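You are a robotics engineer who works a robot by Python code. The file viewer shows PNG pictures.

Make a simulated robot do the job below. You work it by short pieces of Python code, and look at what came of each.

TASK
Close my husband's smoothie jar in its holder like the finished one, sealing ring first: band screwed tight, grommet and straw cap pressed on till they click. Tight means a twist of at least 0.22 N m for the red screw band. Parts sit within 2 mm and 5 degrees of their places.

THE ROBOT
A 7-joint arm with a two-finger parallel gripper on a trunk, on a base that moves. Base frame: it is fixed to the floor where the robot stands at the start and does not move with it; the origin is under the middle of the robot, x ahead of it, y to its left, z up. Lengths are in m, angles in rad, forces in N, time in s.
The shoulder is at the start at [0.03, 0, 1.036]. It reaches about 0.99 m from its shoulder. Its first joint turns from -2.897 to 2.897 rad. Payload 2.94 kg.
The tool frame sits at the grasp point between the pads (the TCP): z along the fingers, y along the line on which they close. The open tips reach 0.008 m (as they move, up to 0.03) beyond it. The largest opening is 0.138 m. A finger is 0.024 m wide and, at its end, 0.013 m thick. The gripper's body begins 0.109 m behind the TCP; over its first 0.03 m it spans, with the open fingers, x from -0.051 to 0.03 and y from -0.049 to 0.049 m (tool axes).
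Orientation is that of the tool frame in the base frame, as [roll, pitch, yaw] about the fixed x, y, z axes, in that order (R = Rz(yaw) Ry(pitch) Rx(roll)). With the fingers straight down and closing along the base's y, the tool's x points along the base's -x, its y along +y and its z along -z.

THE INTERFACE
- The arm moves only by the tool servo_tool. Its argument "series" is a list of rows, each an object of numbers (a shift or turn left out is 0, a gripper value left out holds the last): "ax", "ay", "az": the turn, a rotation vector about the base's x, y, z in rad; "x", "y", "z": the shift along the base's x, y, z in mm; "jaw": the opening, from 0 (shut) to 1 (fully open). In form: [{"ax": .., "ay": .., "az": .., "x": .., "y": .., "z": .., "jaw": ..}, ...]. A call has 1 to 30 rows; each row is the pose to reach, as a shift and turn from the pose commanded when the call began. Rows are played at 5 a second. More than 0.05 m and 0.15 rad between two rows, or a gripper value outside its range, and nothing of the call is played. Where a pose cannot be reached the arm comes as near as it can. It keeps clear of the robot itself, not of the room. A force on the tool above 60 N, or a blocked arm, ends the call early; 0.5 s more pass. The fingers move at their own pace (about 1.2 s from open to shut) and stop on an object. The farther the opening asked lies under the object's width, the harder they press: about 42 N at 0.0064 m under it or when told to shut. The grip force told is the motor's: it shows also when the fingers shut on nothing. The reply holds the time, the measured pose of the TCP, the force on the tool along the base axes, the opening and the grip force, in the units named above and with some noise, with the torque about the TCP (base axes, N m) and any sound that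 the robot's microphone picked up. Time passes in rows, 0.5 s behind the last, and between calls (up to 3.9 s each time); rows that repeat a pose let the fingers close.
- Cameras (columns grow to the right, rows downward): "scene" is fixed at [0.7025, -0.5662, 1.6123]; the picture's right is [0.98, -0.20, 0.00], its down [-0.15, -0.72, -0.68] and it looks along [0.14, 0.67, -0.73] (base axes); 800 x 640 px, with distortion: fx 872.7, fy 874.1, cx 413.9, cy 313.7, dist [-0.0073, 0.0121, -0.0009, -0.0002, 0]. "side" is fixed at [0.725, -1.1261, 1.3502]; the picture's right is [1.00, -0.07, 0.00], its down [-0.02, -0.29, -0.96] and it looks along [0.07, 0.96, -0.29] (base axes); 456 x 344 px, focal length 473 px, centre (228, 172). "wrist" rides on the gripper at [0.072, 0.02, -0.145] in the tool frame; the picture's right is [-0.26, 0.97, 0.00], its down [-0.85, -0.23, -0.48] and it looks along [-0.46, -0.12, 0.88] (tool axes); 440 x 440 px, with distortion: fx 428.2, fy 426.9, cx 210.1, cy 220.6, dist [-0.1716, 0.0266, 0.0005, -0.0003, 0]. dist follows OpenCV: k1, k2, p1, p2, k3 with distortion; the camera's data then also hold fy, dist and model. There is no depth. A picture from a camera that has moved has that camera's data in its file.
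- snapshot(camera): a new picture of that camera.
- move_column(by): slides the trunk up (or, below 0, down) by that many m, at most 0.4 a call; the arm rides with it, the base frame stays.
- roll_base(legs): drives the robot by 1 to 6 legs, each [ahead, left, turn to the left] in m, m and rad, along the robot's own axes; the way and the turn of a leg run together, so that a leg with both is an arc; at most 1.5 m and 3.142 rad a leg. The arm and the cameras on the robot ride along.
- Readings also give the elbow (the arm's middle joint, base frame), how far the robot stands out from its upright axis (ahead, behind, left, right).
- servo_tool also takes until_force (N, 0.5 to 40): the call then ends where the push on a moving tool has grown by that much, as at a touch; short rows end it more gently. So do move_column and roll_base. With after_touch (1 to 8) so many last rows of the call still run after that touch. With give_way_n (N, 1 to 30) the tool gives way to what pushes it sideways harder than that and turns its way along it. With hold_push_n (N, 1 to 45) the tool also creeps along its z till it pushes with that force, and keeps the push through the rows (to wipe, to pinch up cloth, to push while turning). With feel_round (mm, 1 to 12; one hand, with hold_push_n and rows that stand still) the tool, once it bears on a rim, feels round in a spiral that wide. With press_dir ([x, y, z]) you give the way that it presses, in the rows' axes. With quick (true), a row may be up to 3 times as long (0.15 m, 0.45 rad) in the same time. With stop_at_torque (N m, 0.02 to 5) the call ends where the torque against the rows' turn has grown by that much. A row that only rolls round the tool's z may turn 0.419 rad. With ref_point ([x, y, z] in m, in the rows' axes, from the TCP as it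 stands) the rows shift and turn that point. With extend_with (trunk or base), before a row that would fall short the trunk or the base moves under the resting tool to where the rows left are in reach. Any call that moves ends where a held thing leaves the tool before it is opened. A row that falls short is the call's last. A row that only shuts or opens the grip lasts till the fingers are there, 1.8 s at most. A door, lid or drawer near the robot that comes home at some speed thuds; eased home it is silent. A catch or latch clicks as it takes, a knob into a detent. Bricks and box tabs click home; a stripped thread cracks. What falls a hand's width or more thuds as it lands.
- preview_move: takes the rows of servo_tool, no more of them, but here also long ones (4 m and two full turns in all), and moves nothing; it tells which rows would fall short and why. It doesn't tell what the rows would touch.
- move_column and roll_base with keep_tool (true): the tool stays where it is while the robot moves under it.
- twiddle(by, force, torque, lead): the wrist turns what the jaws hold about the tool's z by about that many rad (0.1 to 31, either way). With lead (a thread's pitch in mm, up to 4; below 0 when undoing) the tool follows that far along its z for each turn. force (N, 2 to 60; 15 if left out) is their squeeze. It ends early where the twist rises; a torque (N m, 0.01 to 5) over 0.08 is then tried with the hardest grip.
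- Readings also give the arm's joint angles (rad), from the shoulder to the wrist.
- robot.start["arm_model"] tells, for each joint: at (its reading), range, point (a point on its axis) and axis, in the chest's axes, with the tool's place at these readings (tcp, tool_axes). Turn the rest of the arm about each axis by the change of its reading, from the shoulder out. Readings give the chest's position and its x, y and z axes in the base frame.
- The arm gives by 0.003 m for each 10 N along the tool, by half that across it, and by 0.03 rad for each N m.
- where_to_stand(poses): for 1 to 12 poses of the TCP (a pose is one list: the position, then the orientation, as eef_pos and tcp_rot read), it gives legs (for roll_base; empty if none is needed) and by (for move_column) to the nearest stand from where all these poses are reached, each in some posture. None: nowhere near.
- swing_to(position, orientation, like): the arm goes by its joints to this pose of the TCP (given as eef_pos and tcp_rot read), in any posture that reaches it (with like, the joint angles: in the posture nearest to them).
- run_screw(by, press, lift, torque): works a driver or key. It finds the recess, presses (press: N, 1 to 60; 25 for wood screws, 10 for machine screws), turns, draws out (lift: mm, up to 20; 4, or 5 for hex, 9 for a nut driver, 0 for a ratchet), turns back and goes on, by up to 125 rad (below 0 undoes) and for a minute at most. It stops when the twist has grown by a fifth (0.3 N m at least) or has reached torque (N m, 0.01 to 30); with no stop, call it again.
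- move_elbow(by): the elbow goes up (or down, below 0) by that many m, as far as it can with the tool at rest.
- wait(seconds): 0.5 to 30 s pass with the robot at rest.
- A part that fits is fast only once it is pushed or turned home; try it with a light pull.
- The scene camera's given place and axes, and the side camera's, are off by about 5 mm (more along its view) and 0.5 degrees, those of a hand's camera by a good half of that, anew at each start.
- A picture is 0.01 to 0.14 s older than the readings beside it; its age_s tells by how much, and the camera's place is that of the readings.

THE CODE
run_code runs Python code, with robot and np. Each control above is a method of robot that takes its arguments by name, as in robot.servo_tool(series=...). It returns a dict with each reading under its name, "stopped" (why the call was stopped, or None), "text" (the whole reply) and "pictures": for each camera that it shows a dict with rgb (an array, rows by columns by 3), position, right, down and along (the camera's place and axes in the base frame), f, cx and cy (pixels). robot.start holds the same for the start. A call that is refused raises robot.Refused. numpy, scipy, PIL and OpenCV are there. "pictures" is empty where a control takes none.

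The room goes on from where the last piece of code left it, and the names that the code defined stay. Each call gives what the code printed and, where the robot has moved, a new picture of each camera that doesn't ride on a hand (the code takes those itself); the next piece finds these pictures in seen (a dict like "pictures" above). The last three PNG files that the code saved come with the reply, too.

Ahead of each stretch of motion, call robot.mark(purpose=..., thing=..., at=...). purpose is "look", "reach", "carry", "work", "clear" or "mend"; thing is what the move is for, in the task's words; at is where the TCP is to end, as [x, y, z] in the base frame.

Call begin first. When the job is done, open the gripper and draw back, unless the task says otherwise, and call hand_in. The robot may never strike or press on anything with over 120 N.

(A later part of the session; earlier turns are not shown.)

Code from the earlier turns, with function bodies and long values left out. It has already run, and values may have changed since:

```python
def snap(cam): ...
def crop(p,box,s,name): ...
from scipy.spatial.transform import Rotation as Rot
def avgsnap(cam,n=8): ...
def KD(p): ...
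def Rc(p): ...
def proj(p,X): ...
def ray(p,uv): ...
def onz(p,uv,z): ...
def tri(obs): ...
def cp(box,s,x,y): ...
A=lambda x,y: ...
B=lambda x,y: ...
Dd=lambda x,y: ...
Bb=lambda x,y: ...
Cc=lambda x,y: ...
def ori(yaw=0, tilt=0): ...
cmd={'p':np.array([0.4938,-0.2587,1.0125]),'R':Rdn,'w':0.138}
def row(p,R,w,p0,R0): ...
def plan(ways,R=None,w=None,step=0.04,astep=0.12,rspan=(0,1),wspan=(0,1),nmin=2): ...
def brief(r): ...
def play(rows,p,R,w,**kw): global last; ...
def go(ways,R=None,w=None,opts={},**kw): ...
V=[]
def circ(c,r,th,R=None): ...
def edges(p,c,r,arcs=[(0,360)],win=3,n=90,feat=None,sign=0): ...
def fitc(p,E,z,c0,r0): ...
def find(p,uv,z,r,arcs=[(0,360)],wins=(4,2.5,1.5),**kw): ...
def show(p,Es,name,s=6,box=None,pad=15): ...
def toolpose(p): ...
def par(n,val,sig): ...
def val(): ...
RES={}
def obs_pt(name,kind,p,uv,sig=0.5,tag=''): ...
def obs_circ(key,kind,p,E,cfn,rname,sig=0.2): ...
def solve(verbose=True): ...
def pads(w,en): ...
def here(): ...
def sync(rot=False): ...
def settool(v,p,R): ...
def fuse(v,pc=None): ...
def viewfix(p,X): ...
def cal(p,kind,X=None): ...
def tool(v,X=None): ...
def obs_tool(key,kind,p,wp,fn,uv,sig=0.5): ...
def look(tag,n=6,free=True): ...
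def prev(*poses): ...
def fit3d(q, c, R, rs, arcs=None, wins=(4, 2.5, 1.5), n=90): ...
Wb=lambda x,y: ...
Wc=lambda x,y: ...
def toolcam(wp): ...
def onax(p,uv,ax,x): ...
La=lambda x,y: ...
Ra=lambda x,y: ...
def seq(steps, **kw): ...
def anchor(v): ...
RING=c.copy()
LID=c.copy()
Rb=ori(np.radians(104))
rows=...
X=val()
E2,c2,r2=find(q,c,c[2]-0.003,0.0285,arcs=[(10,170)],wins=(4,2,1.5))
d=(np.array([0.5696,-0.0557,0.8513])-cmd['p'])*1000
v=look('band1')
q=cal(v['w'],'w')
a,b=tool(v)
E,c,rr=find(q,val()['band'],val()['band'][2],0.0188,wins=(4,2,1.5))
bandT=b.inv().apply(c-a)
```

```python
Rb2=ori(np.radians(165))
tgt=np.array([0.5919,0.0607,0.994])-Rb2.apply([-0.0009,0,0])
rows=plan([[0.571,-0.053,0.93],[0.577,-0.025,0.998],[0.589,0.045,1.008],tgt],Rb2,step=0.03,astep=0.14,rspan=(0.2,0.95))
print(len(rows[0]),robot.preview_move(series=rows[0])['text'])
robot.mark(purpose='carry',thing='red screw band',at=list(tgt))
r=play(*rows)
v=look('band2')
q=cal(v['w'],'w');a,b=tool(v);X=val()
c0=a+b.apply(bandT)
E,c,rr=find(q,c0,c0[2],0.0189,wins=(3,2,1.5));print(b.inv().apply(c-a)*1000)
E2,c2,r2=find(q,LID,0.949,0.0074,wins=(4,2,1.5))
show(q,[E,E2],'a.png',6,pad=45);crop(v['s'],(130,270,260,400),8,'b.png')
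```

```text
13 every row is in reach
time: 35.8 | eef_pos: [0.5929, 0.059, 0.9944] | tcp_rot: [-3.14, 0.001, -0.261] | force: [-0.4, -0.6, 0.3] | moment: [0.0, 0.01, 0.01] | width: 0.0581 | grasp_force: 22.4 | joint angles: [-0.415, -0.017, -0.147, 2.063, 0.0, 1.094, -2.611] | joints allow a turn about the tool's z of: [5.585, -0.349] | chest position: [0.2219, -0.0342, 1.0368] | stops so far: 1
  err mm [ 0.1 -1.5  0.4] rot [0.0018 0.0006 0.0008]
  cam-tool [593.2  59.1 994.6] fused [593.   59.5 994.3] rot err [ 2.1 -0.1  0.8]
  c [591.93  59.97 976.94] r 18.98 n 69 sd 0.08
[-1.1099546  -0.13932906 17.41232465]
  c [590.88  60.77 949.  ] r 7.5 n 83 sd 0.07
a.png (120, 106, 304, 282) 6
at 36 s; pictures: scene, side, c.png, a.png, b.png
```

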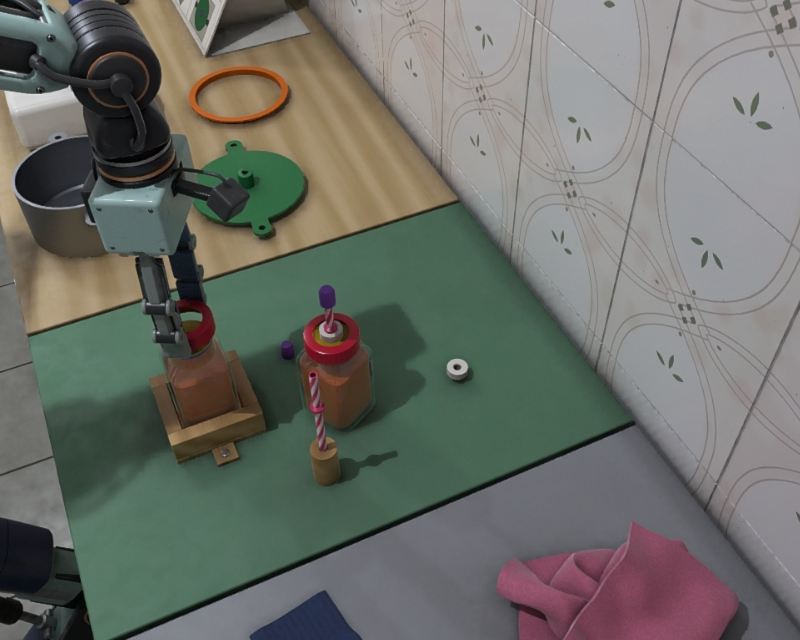

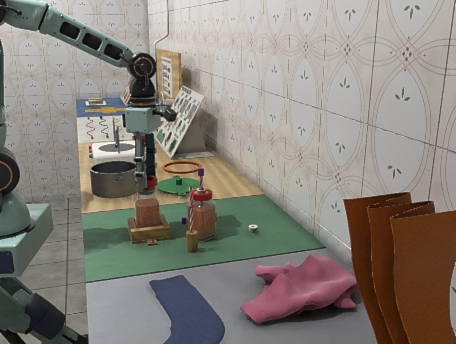

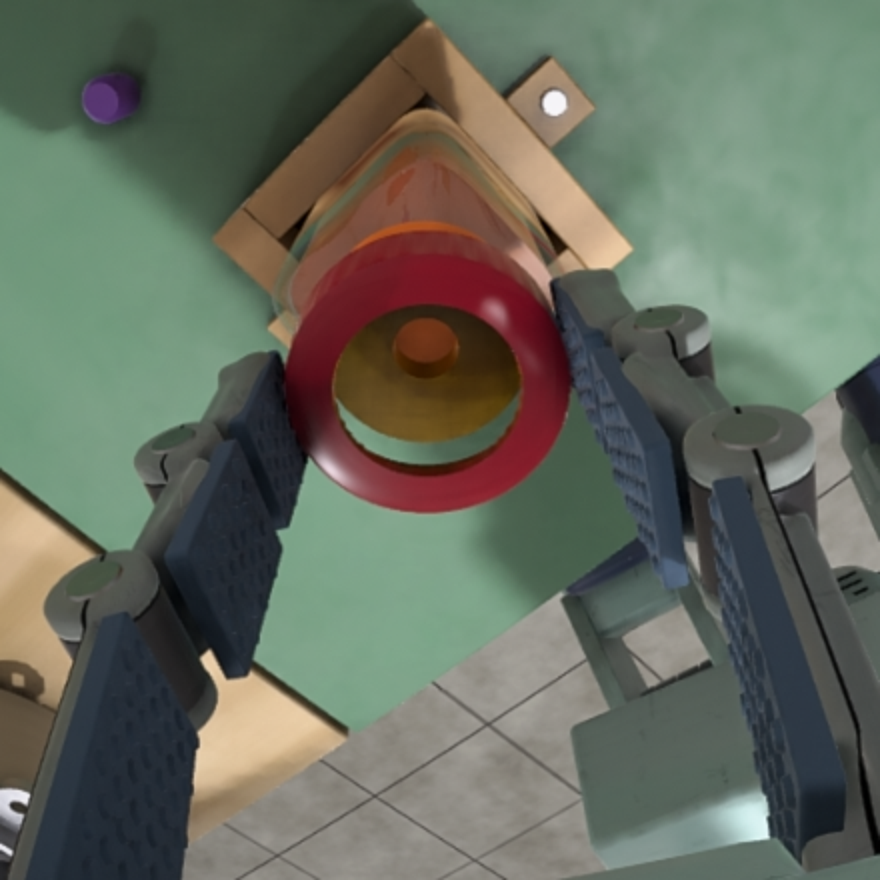

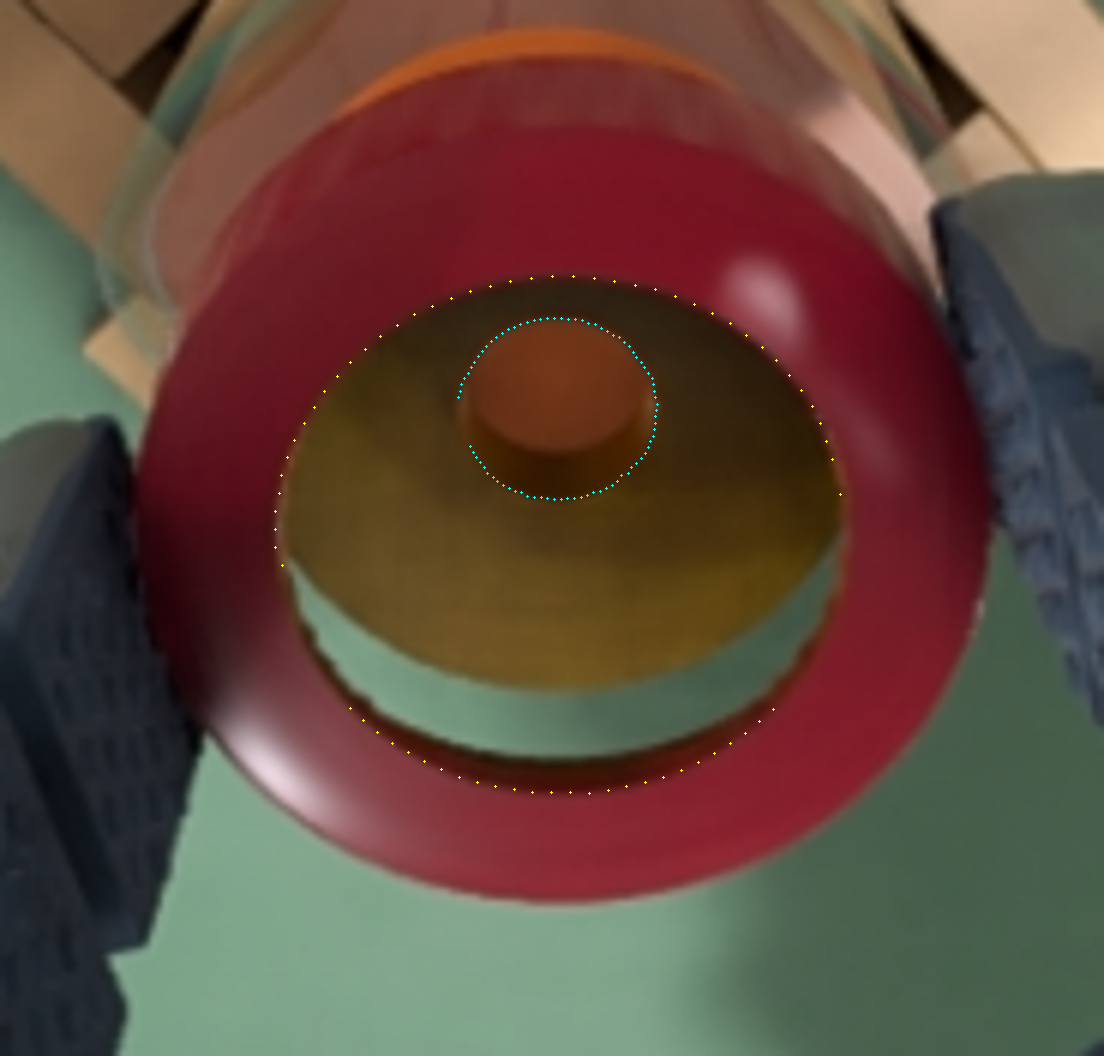

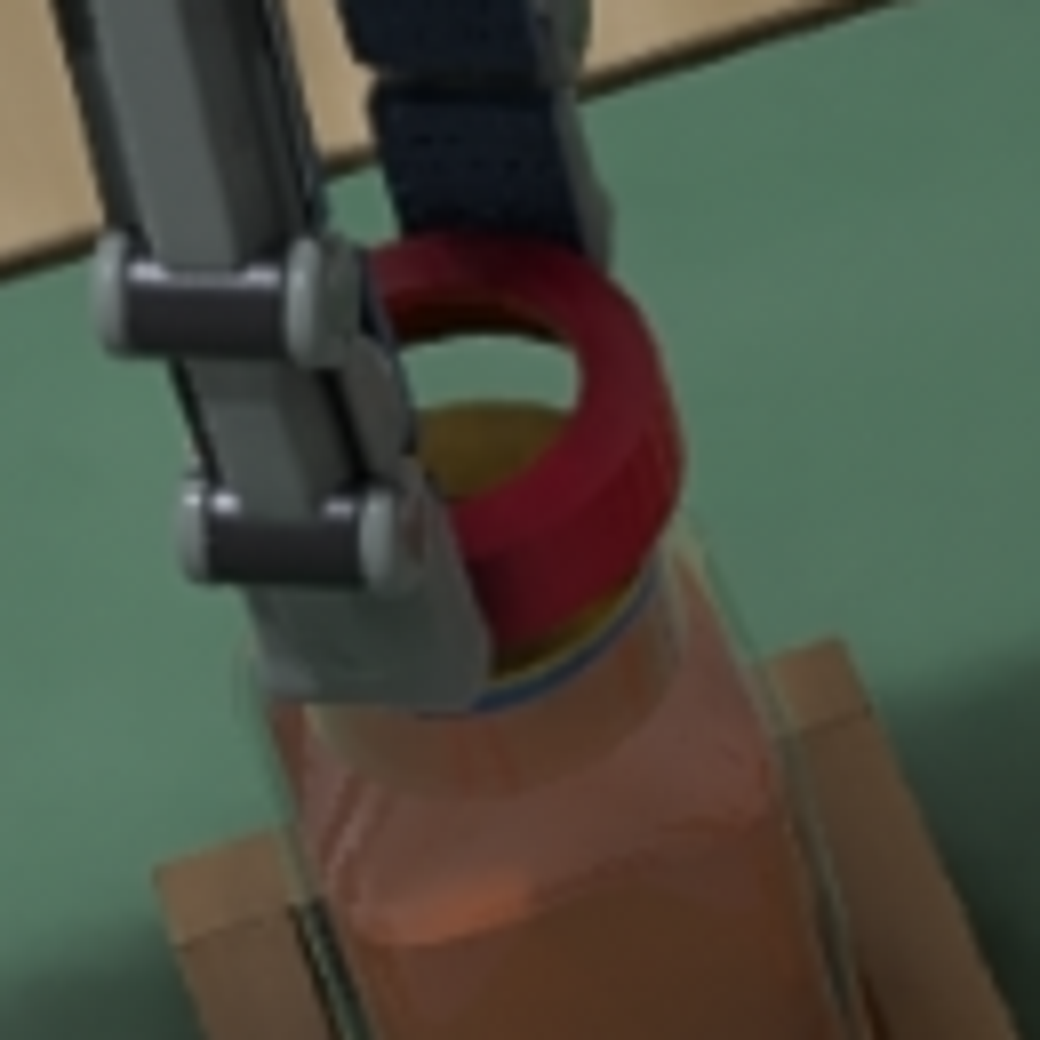

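```python
def byTag(t): return [x for x in V if x['tag']==t][-1]
for k,uv in dict(screw=(554,102.5),h3=(428,18),h4=(213,239),h2=(634,250),cap=(101,102)).items():
    uv=np.array(uv)/2-0.5;print(k,(proj(q,X[k])[0]-uv).round(1));obs_pt(k,'w',v['w'],uv,0.7,'b2')
u=byTag('lid5');qu=cal(u['w'],'w')
for k,uv in dict(screw=(269.5,300),h2=(205,181),h1=(485,14)).items():
    uv=np.array(uv)/2-0.5;print(k,(proj(qu,X[k])[0]-uv).round(1));obs_pt(k,'w',u['w'],uv,0.7,'l5')
par('lidJ',LID,0.01);par('r_hole',0.00745,0.001)
Eu,_,_=find(qu,LID,0.949,0.00745,wins=(2,1.5));obs_circ('holeW5','w',u['w'],Eu,'lidJ','r_hole');obs_circ('holeWb2','w',v['w'],E2,'lidJ','r_hole')
u=byTag('band1');Eu,_,_=find(cal(u['s'],'s'),LID,0.949,0.00745,wins=(2,1.5));obs_circ('holeS','s',u['s'],Eu,'lidJ','r_hole')
par('bandT',bandT,0.01)
def held(u,nm): return lambda X:(lambda a,b:a+b.apply(X[nm]))(*tool(u,X))
obs_circ('bandTW','w',v['w'],E,held(v,'bandT'),'r_bandi2',0.25)
RES['bandTz']=lambda X,u=u:(held(u,'bandT')(X)-X['band'])/[0.0004,0.0004,0.0002]
solve(['tw','rw','fw','band','vtband2','jar','lidJ','bandT','cap','grom','straw','fcap','fgrom'])
X=val();print('band',held(v,'bandT')(X)*1000,'tool',tool(v)[0]*1000,'cmd',cmd['p']*1000)
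```

```text
screw [ 1.1 -1.2]
h3 [ 1. -1.]
h4 [-0.2 -0.8]
h2 [ 0.  -2.3]
cap [ 1.8 -4.3]
screw [0.2 0.5]
h2 [0.2 0.7]
h1 [0.4 2.5]
  c [591.7   60.42 949.  ] r 7.44 n 86 sd 0.06
  c [591.68  60.52 949.  ] r 7.25 n 90 sd 0.16
tw [-1.4  0.8  8.1] +- [0.3 0.4 0.9]
rw [-9.7 -1.5  0.3] +- [1.5 1.4 1. ]
fw [-0.4] +- [2.3]
grom [875.5  58.  835.2] +- [0.6 0.7 1.2]
band [570.1 -54.7 834.6] +- [0.3 0.3 0.9]
cap [686.6 131.9 836.1] +- [0.4 0.9 1.6]
straw [710.  -43.2 984.9] +- [0.5 1.8 2. ]
fcap [ 736.1   41.4 1007.7] +- [0.5 0.4 0.9]
fgrom [736.   41.6 950.9] +- [0.5 0.4 0.9]
jar [591.7  60.8 944.5] +- [0.3 0.2 0.8]
vtband2 [ 0.4 -0.2 -0.3] +- [0.4 0.3 0.5]
lidJ [591.6  60.4 949.5] +- [0.3 0.3 0.8]
bandT [-0.9 -0.1 16.9] +- [0.3 0.1 0.9]
{'ringW0': 1.9, 'jarW': 1.9, 'jarS': 1.7, 'jaroW3': 2.1, 'lidW0': 1.8, 'holeWb2': 1.8, 'holeS': 2.1, 'bandTW': 1.8}
band [592.50117026  59.66448404 977.13627854] tool [593.32154924  59.34128452 994.067392  ] cmd [592.76933324  60.46706286 994.        ]
at 36 s; pictures: none, as the robot has not moved
```

```python
robot.mark(purpose='carry',thing='red screw band',at=[0.5921,0.0612,0.972])
pc=cmd['p']+np.array([-0.0007,0.0007,0])
r=seq([([-0.7,0.7,z],None) for z in (-3,-7,-10,-12.5,-15,-17,-19,-20.5,-22,-23.5,-25)],until_force=4)
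v=look('band3',free=False)
q=cal(v['w'],'w');a,b=tool(v);X=val()
c,Rr,Es=fit3d(q,held(v,'bandT')(X),Rot.identity(),[0.0189]);print(b.inv().apply(c-a)*1000)
E,c,rr=find(q,c,held(v,'bandT')(X)[2],0.0189,wins=(3,2,1.5));print(b.inv().apply(c-a)*1000)
E2,c2,r2=find(q,LID,0.9495,0.0074,wins=(4,2,1.5))
crop(v['s'],(130,270,260,400),8,'b.png')
```

```text
STOP: stopped in row 9: the force on the tool changed by as much as was asked; the commanded pose now lies on the row's line, as far along as the tool got
time: 38.1 | eef_pos: [0.5926, 0.0607, 0.9755] | tcp_rot: [-3.142, 0.001, -0.261] | force: [0.5, 0.5, -0.7] | moment: [-0.04, 0.02, 0.01] | width: 0.0581 | grasp_force: 23.2 | joint angles: [-0.415, 0.005, -0.143, 2.098, 0.002, 1.04, -2.609] | joints allow a turn about the tool's z of: [5.585, -0.349] | chest position: [0.2219, -0.0342, 1.0368] | stops so far: 1 | stopped in row 9: the force on the tool changed by as much as was asked; the commanded pose now lies on the row's line, as far along as the tool got
  err mm [ 0.5 -0.5  6.5] rot [-0.0001  0.0011  0.0008]
  cam-tool [593.5  61.1 975.3] fused [593.   60.9 975.4] rot err [0.3 0.4 0.1]
  c [591.9  61.3 957.5] tilt deg [ 1.   1.1 -0. ] sd 0.08
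[-1.24682836 -0.08933747 17.87782469]
  c [592.19  61.12 958.47] r 18.94 n 68 sd 0.06
[-8.83772708e-01  2.11872085e-03  1.69315390e+01]
  c [592.05  60.78 949.5 ] r 7.4 n 90 sd 0.06
at 38 s; pictures: scene, side, c.png, b.png
```

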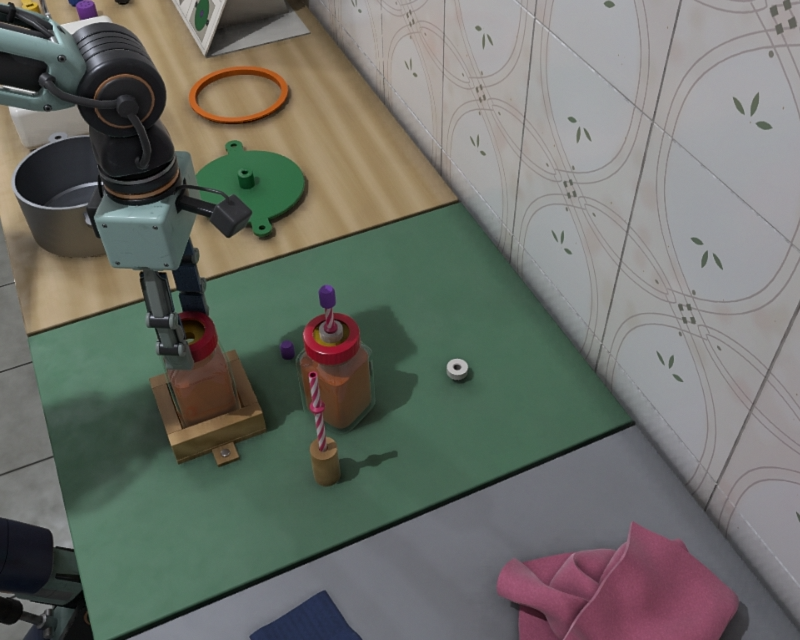

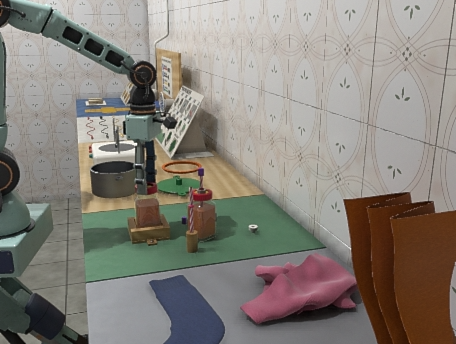

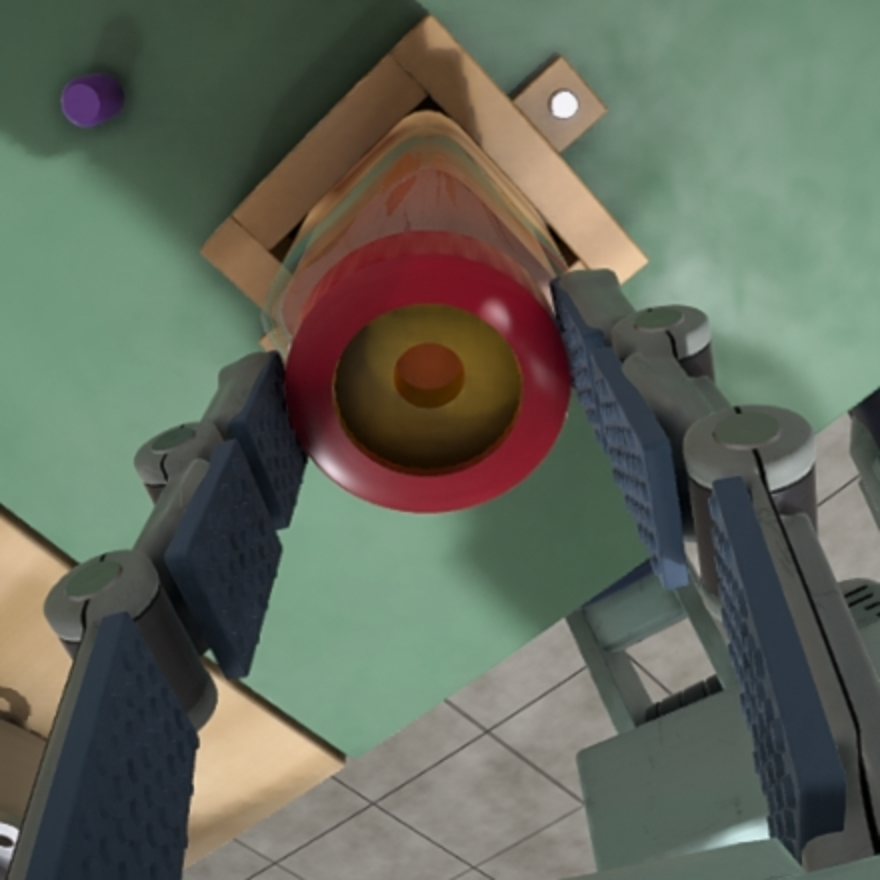

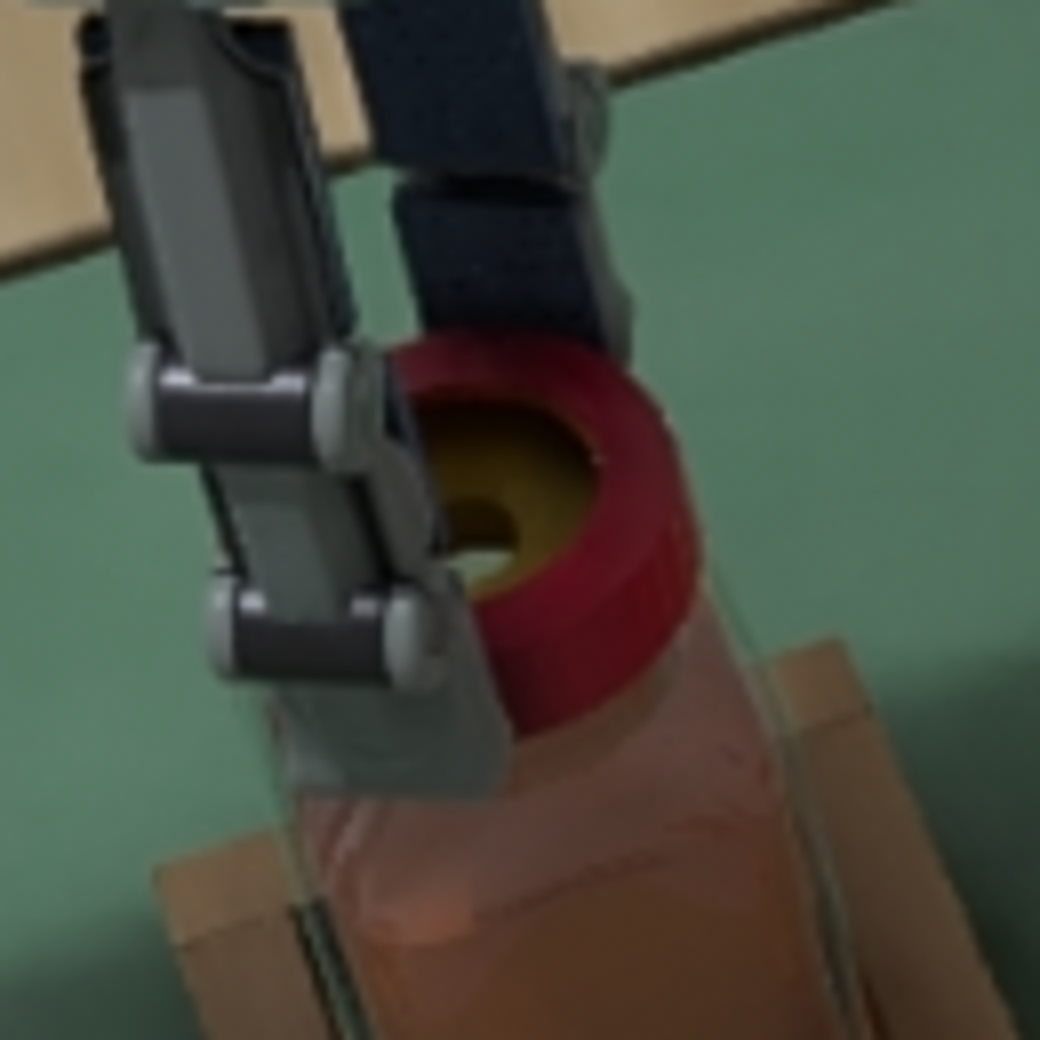

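```python
cmd['p']=np.array([pc[0],pc[1],0.9753])
def turn(angs,dz=0,**kw):
    off=cmd['R'].apply([-0.0009,0,0]);p0=cmd['p'].copy();R0=cmd['R'];rows=[]
    for a_ in angs:
        Rz=Rot.from_rotvec([0,0,-a_]);p=p0+off-Rz.apply(off)+[0,0,dz*a_];rows.append(row(p,Rz*R0,None,p0,R0))
    r=play(rows,p,Rz*R0,None,**kw)
    if r['stopped']:cmd['R']=Rot.from_euler('xyz',r['tcp_rot'])
    return r
robot.mark(purpose='work',thing='red screw band',at=[0.5917,0.0607,0.971])
r=turn(np.cumsum([0.02,0.1,0.2]+[0.3]*11+[0.22,0.16]),hold_push_n=6,stop_at_torque=0.3)
v=look('band4',free=False)
q=cal(v['w'],'w');a,b=tool(v);X=val()
c=held(v,'bandT')(X);E,c,rr=find(q,c,c[2],0.0189,wins=(3,2,1.5));print(b.inv().apply(c-a)*1000)
E2,c2,r2=find(q,LID,0.9495,0.0074,wins=(4,2,1.5))
crop(v['s'],(130,270,260,400),8,'b.png')
```

```text
STOP: None
time: 41.7 | eef_pos: [0.5911, 0.0609, 0.9724] | tcp_rot: [3.139, 0.002, 2.025] | force: [-0.8, -0.1, 3.7] | moment: [-0.01, 0.09, 0.02] | width: 0.0581 | grasp_force: 23.5 | joint angles: [-0.384, 0.005, -0.106, 2.107, -0.002, 1.028, 1.395] | joints allow a turn about the tool's z of: [1.571, -4.363] | chest position: [0.2216, -0.0343, 1.0368] | stops so far: 1
  err mm [ 0.3 -1.3 -2.9] rot [-0.0007 -0.0032  0.0036]
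  cam-tool [593.   60.5 972.8] fused [592.   60.7 972.6] rot err [ 0.4 -3.   2.7]
  c [592.49  59.94 955.69] r 18.89 n 71 sd 0.08
[-0.8689499   0.02303194 16.93180519]
  c [592.3   59.67 949.5 ] r 7.4 n 89 sd 0.06
at 42 s; pictures: scene, side, c.png, b.png
```

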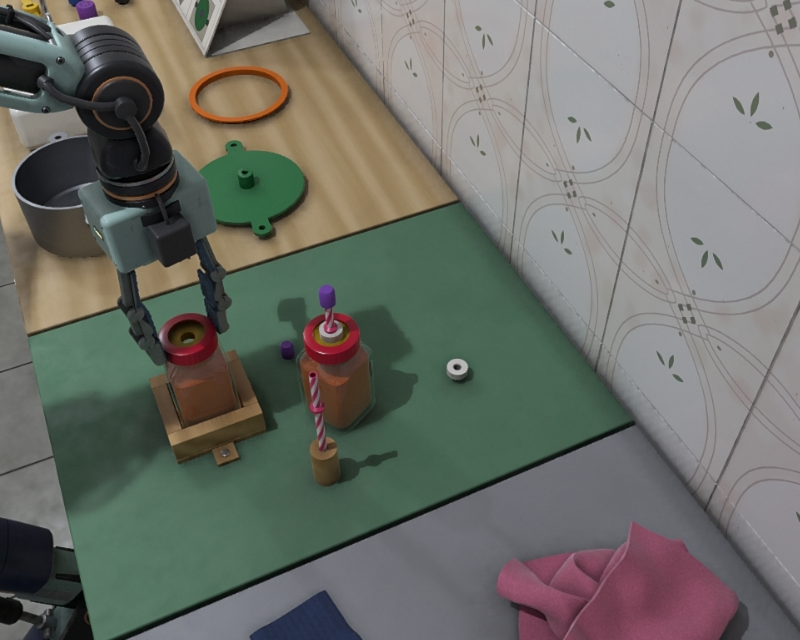

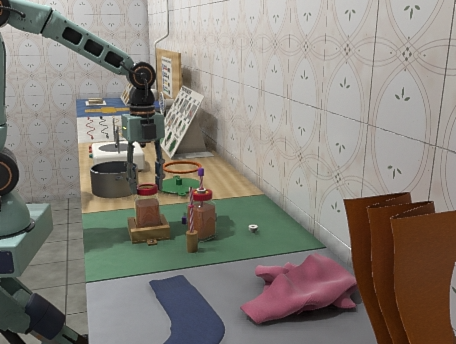

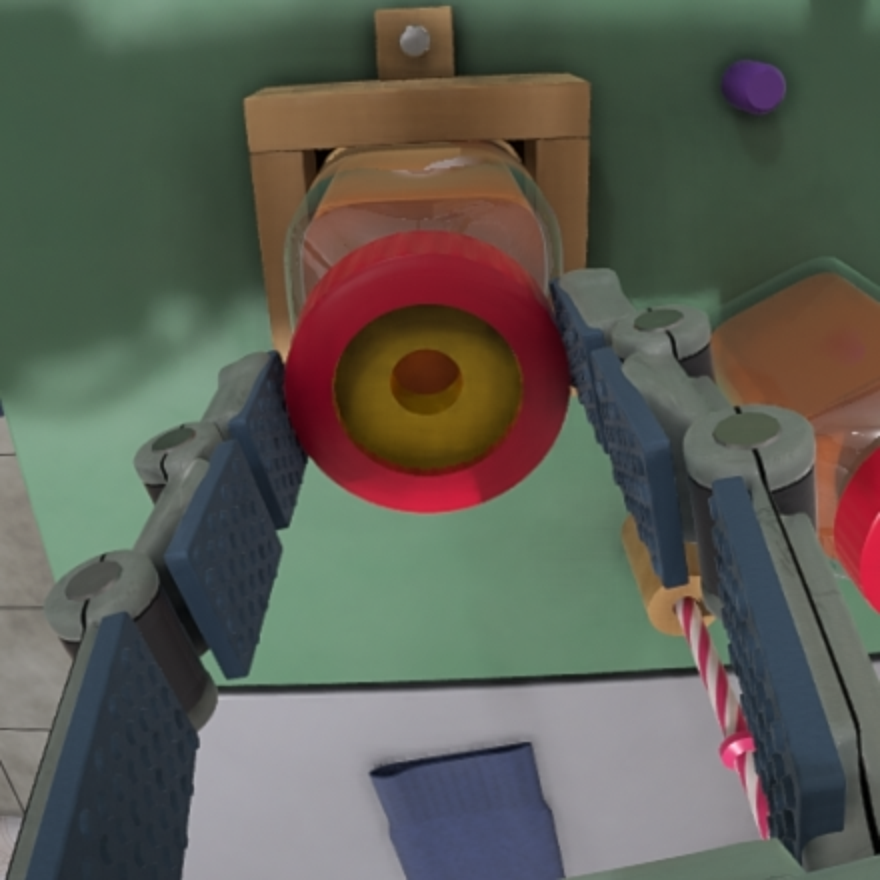

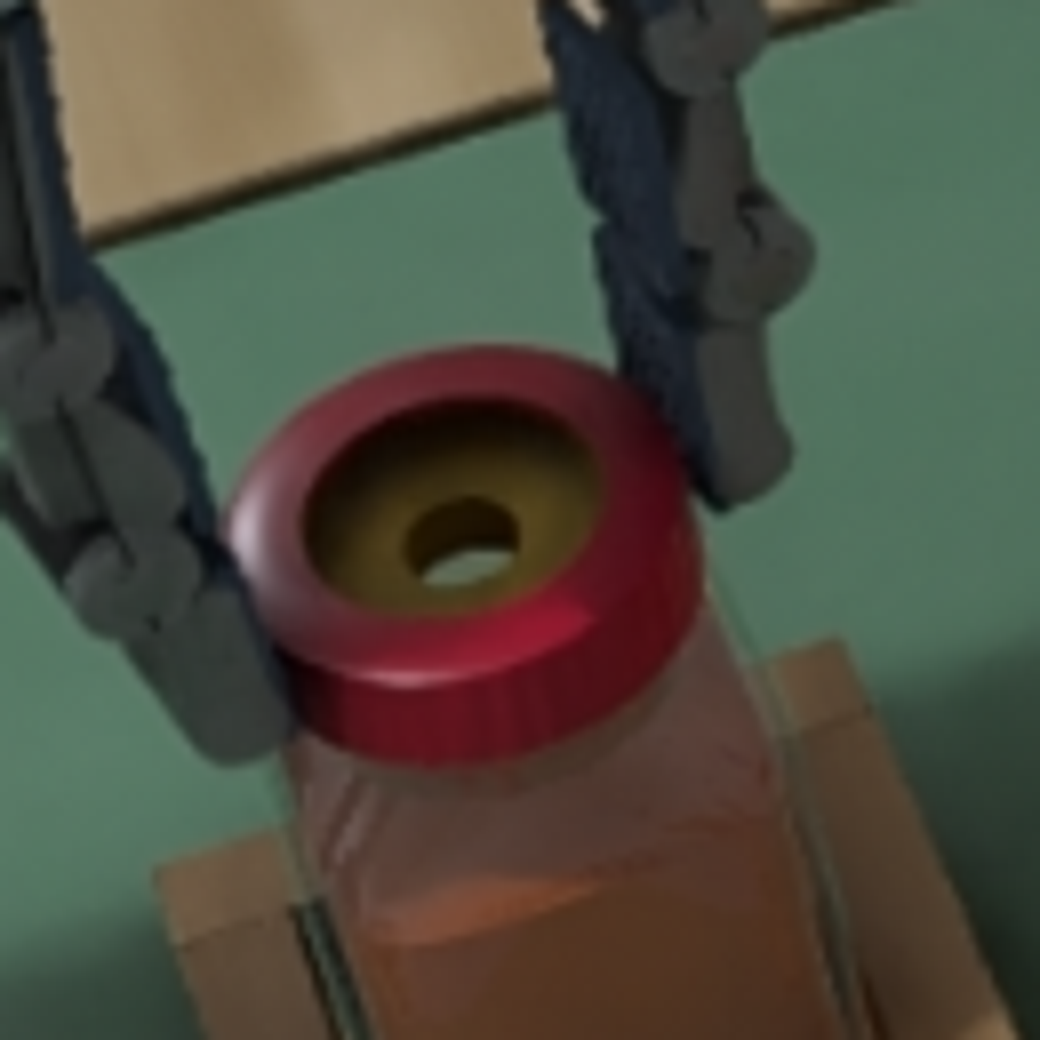

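```python
robot.mark(purpose='work',thing='red screw band',at=[0.5917,0.0607,0.971])
r=turn(np.cumsum([0.13]+[0.175]*8),hold_push_n=6,stop_at_torque=0.3)
v=look('band5',free=False)
crop(v['s'],(130,270,260,400),8,'b.png')
```

```text
STOP: None
time: 44.0 | eef_pos: [0.5915, 0.0607, 0.9721] | tcp_rot: [3.14, 0.003, 0.496] | force: [-0.9, -0.3, 5.9] | moment: [-0.02, 0.05, 0.05] | width: 0.0581 | grasp_force: 22.9 | joint angles: [-0.375, 0.01, -0.099, 2.105, 0.0, 1.028, 2.922] | joints allow a turn about the tool's z of: [0.0, -5.934] | chest position: [0.2215, -0.0343, 1.0368] | stops so far: 1
  err mm [-0.8  0.2 -0.3] rot [-0.0028  0.0019  0.0046]
  cam-tool [593.8  60.7 973.2] fused [592.6  60.7 972.6] rot err [-2.1  0.7  4.3]
at 44 s; pictures: scene, side, c.png, b.png
```

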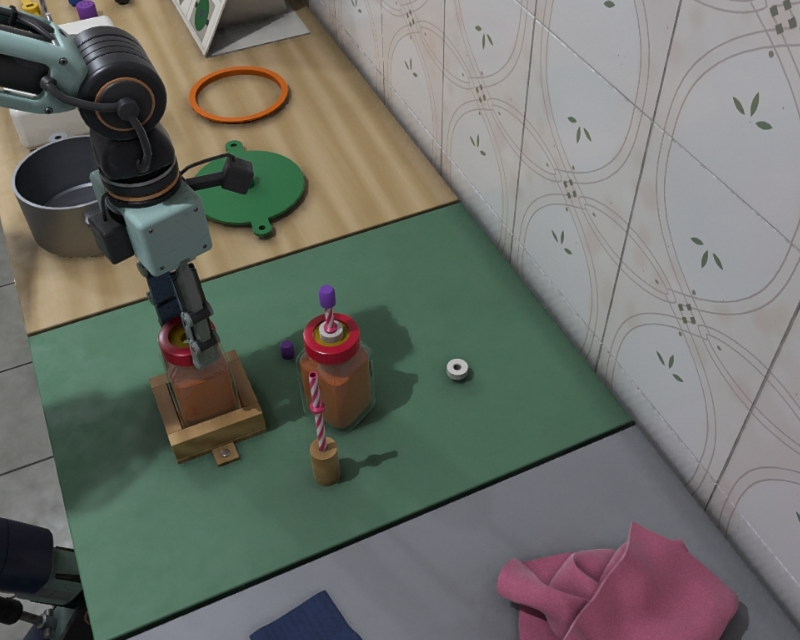

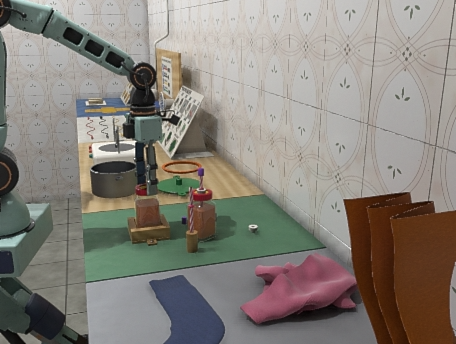

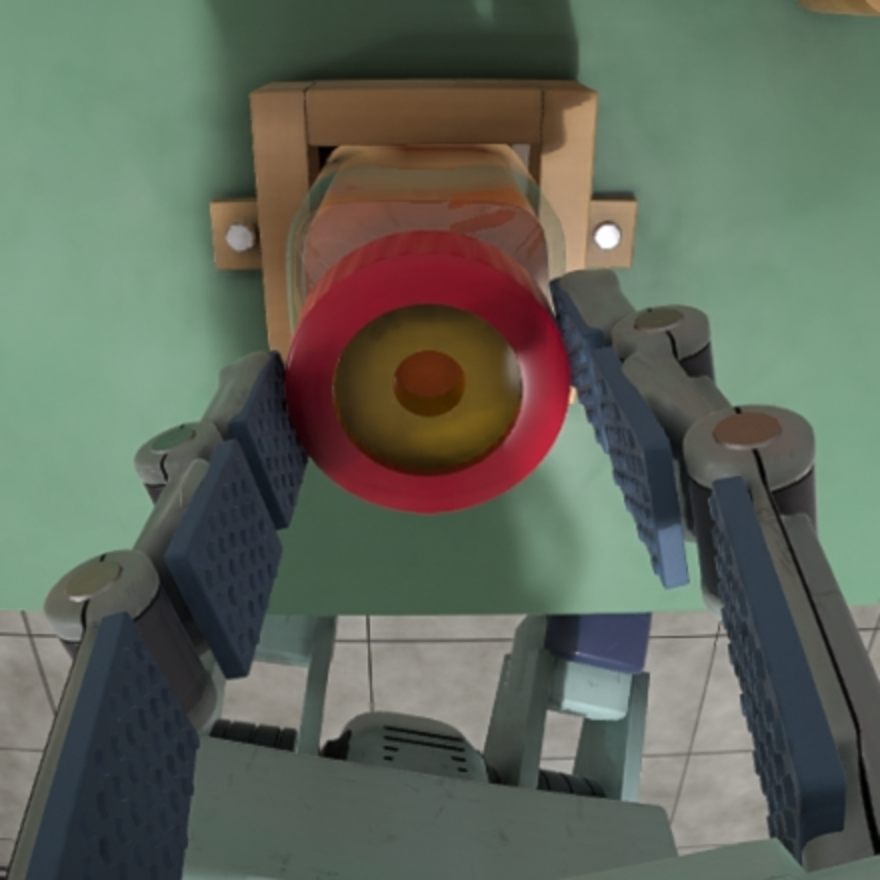

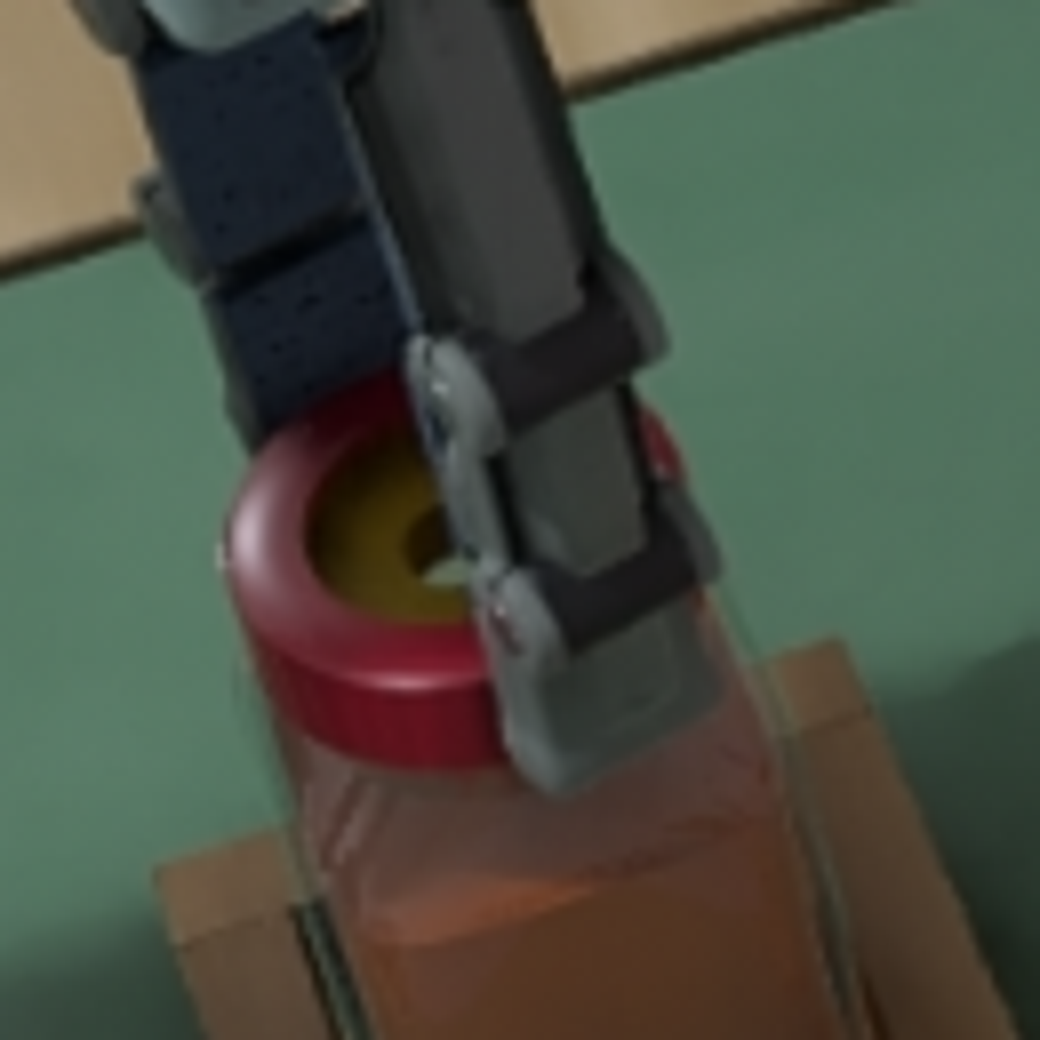

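```python
robot.mark(purpose='work',thing='red screw band',at=[0.5917,0.0607,0.9715])
off=cmd['R'].apply([-0.9,0,0]);R0=cmd['R']
angs=np.cumsum([0.15,0.32]+[0.41]*8+[0.3,0.15])
d=off+[0,0,1.0]
steps=[([0,0,1.0],0.061,R0),(d,0.069,R0)]+[(d,0.069,Rot.from_rotvec([0,0,a_])*R0) for a_ in angs]
steps[-1]=(d,0.064,steps[-1][2]);steps+=[(d,0.0535,steps[-1][2])]
r=seq(steps)
v=look('band6',free=False)
q=cal(v['w'],'w');a,b=tool(v);X=val()
c=np.array([0.5917,0.0606,0.9546]);E,c,rr=find(q,c,c[2],0.0189,wins=(4,2,1.5));print(b.inv().apply(c-a)*1000)
E,c,rr=find(cal(v['s'],'s'),c,c[2],0.0187,wins=(2,1.5))
crop(v['s'],(130,270,260,400),8,'b.png')
```

```text
time: 48.0 | eef_pos: [0.5911, 0.0608, 0.972] | tcp_rot: [3.139, -0.001, -1.586] | force: [-0.4, -0.1, 0.4] | moment: [0.04, -0.01, -0.01] | width: 0.0577 | grasp_force: 20.3 | joint angles: [-0.312, 0.009, -0.038, 2.107, 0.0, 1.028, -1.281] | joints allow a turn about the tool's z of: [4.189, -1.571] | chest position: [0.2218, -0.0342, 1.0368] | stops so far: 1
  err mm [ 0.4  0.5 -1.1] rot [-0.001   0.0026  0.0058]
  cam-tool [591.9  60.9 971.4] fused [591.5  60.9 971.7] rot err [-1.  2.  5.]
  c [591.55  60.94 954.6 ] r 19.05 n 77 sd 0.06
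[-0.10532059 -0.08350714 17.09530242]
  c [591.92  60.96 954.6 ] r 18.96 n 89 sd 0.14
at 48 s; pictures: scene, side, c.png, b.png
```

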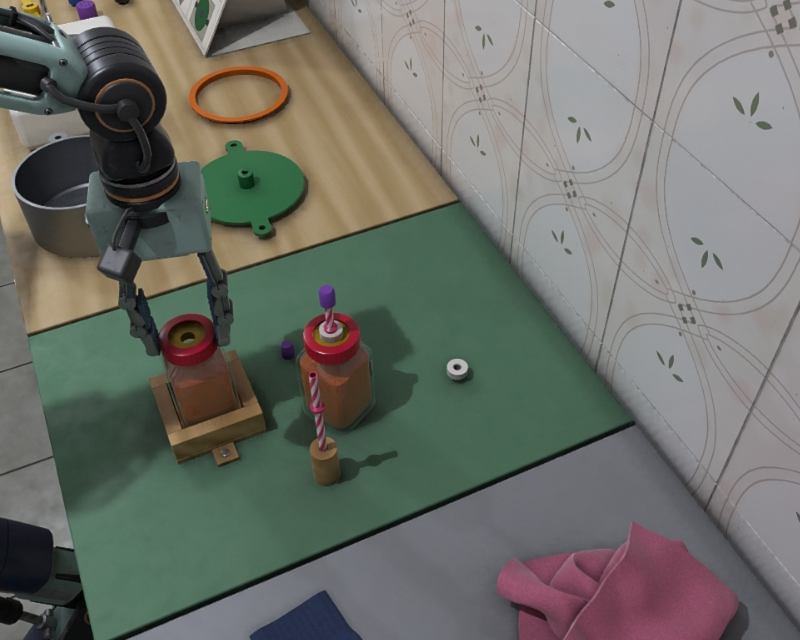

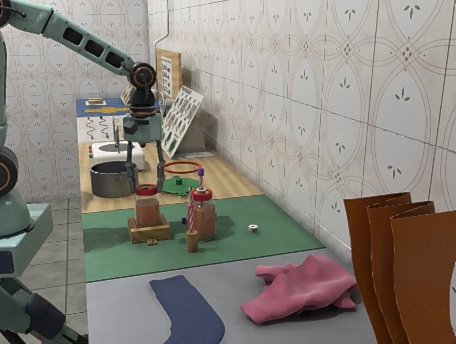

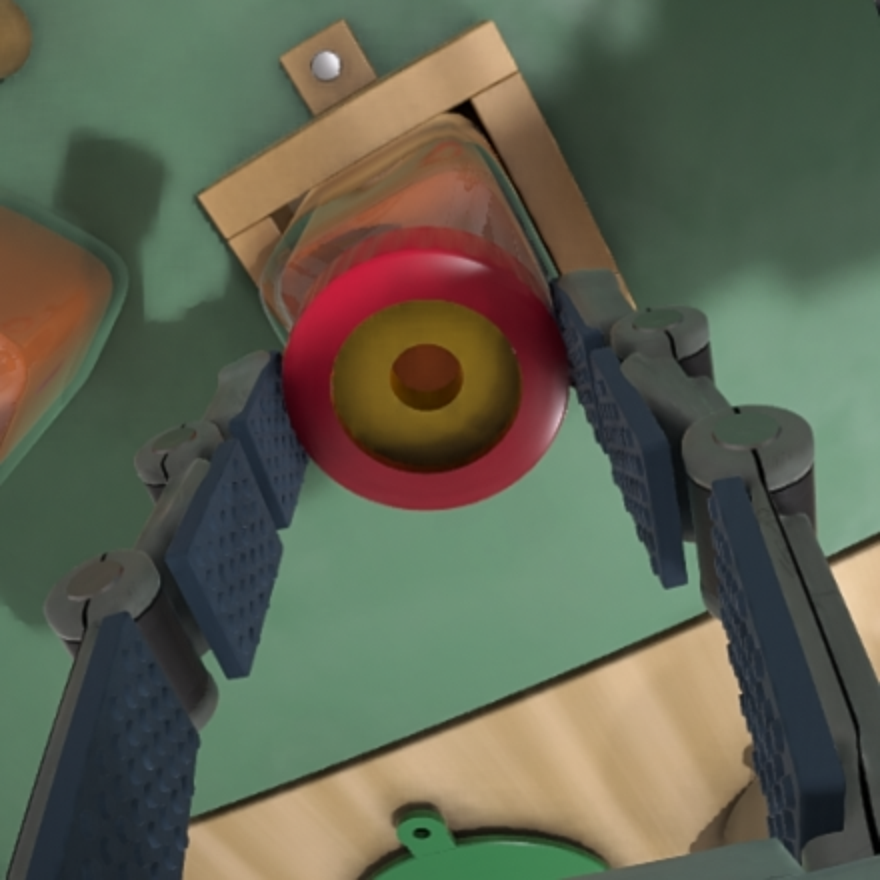

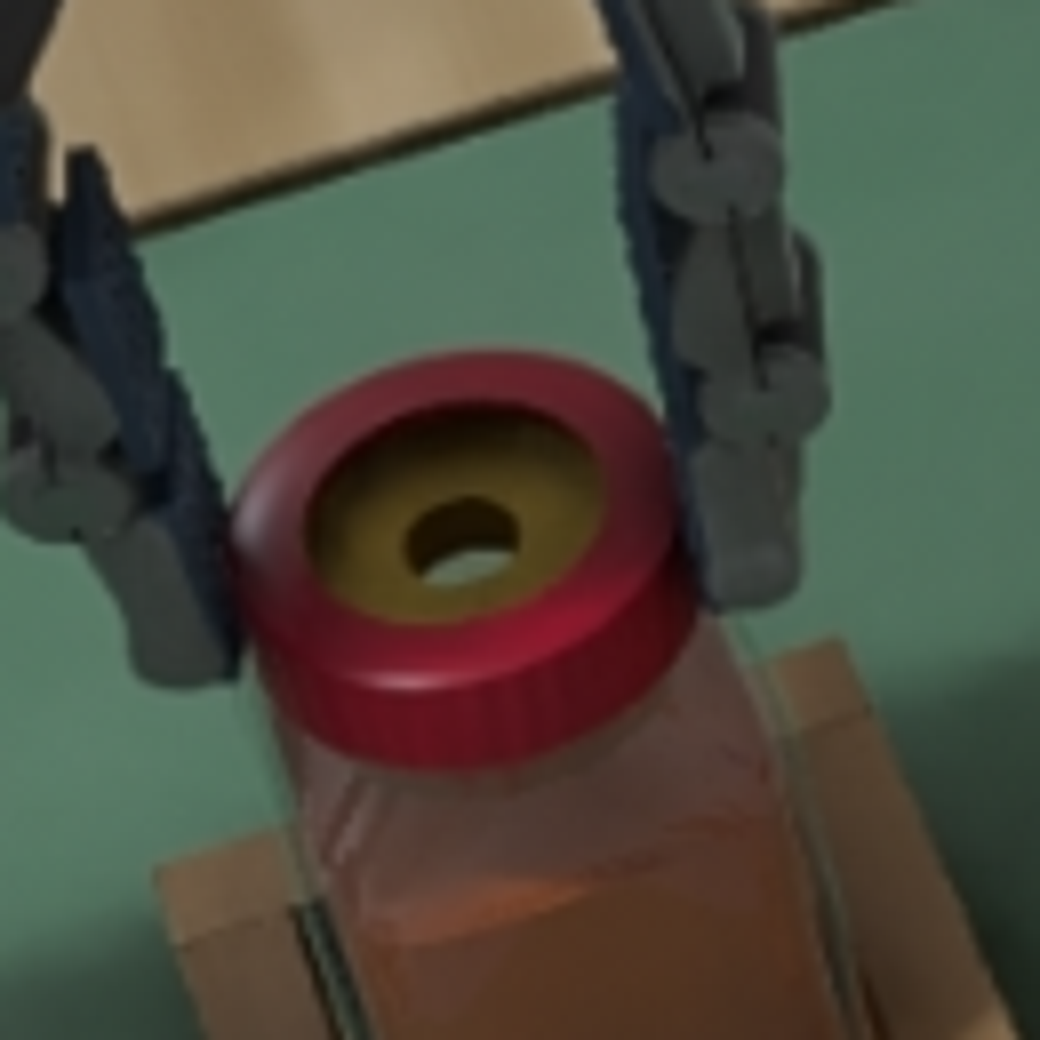

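```python
def turn(angs,dz=0,**kw):
    p0=cmd['p'].copy();R0=cmd['R'];rows=[]
    for a_ in angs:
        Rz=Rot.from_rotvec([0,0,-a_]);p=p0+[0,0,dz*a_];rows.append(row(p,Rz*R0,None,p0,R0))
    r=play(rows,p,Rz*R0,None,**kw)
    if r['stopped']:cmd['R']=Rot.from_euler('xyz',r['tcp_rot'])
    return r
robot.mark(purpose='work',thing='red screw band',at=[0.5917,0.0607,0.9705])
r=turn(np.cumsum([0.08]+[0.14]*28),hold_push_n=5,stop_at_torque=0.3)
v=look('band7',free=False)
crop(v['s'],(130,270,260,400),8,'b.png')
```

```text
STOP: None
time: 54.2 | eef_pos: [0.5919, 0.0607, 0.9699] | tcp_rot: [-3.14, 0.001, 0.699] | force: [-0.6, -0.7, 4.0] | moment: [-0.02, 0.01, 0.15] | width: 0.0572 | grasp_force: 20.3 | joint angles: [-0.311, 0.012, -0.038, 2.112, 0.0, 1.018, 2.716] | joints allow a turn about the tool's z of: [0.175, -5.585] | chest position: [0.2216, -0.0342, 1.0368] | stops so far: 1
  err mm [ 1.2  0.4 -3.2] rot [0.0006 0.0018 0.0076]
  cam-tool [592.4  61.1 968.8] fused [592.2  60.9 969.4] rot err [0.2 0.9 7.2]
at 54 s; pictures: scene, side, c.png, b.png
```

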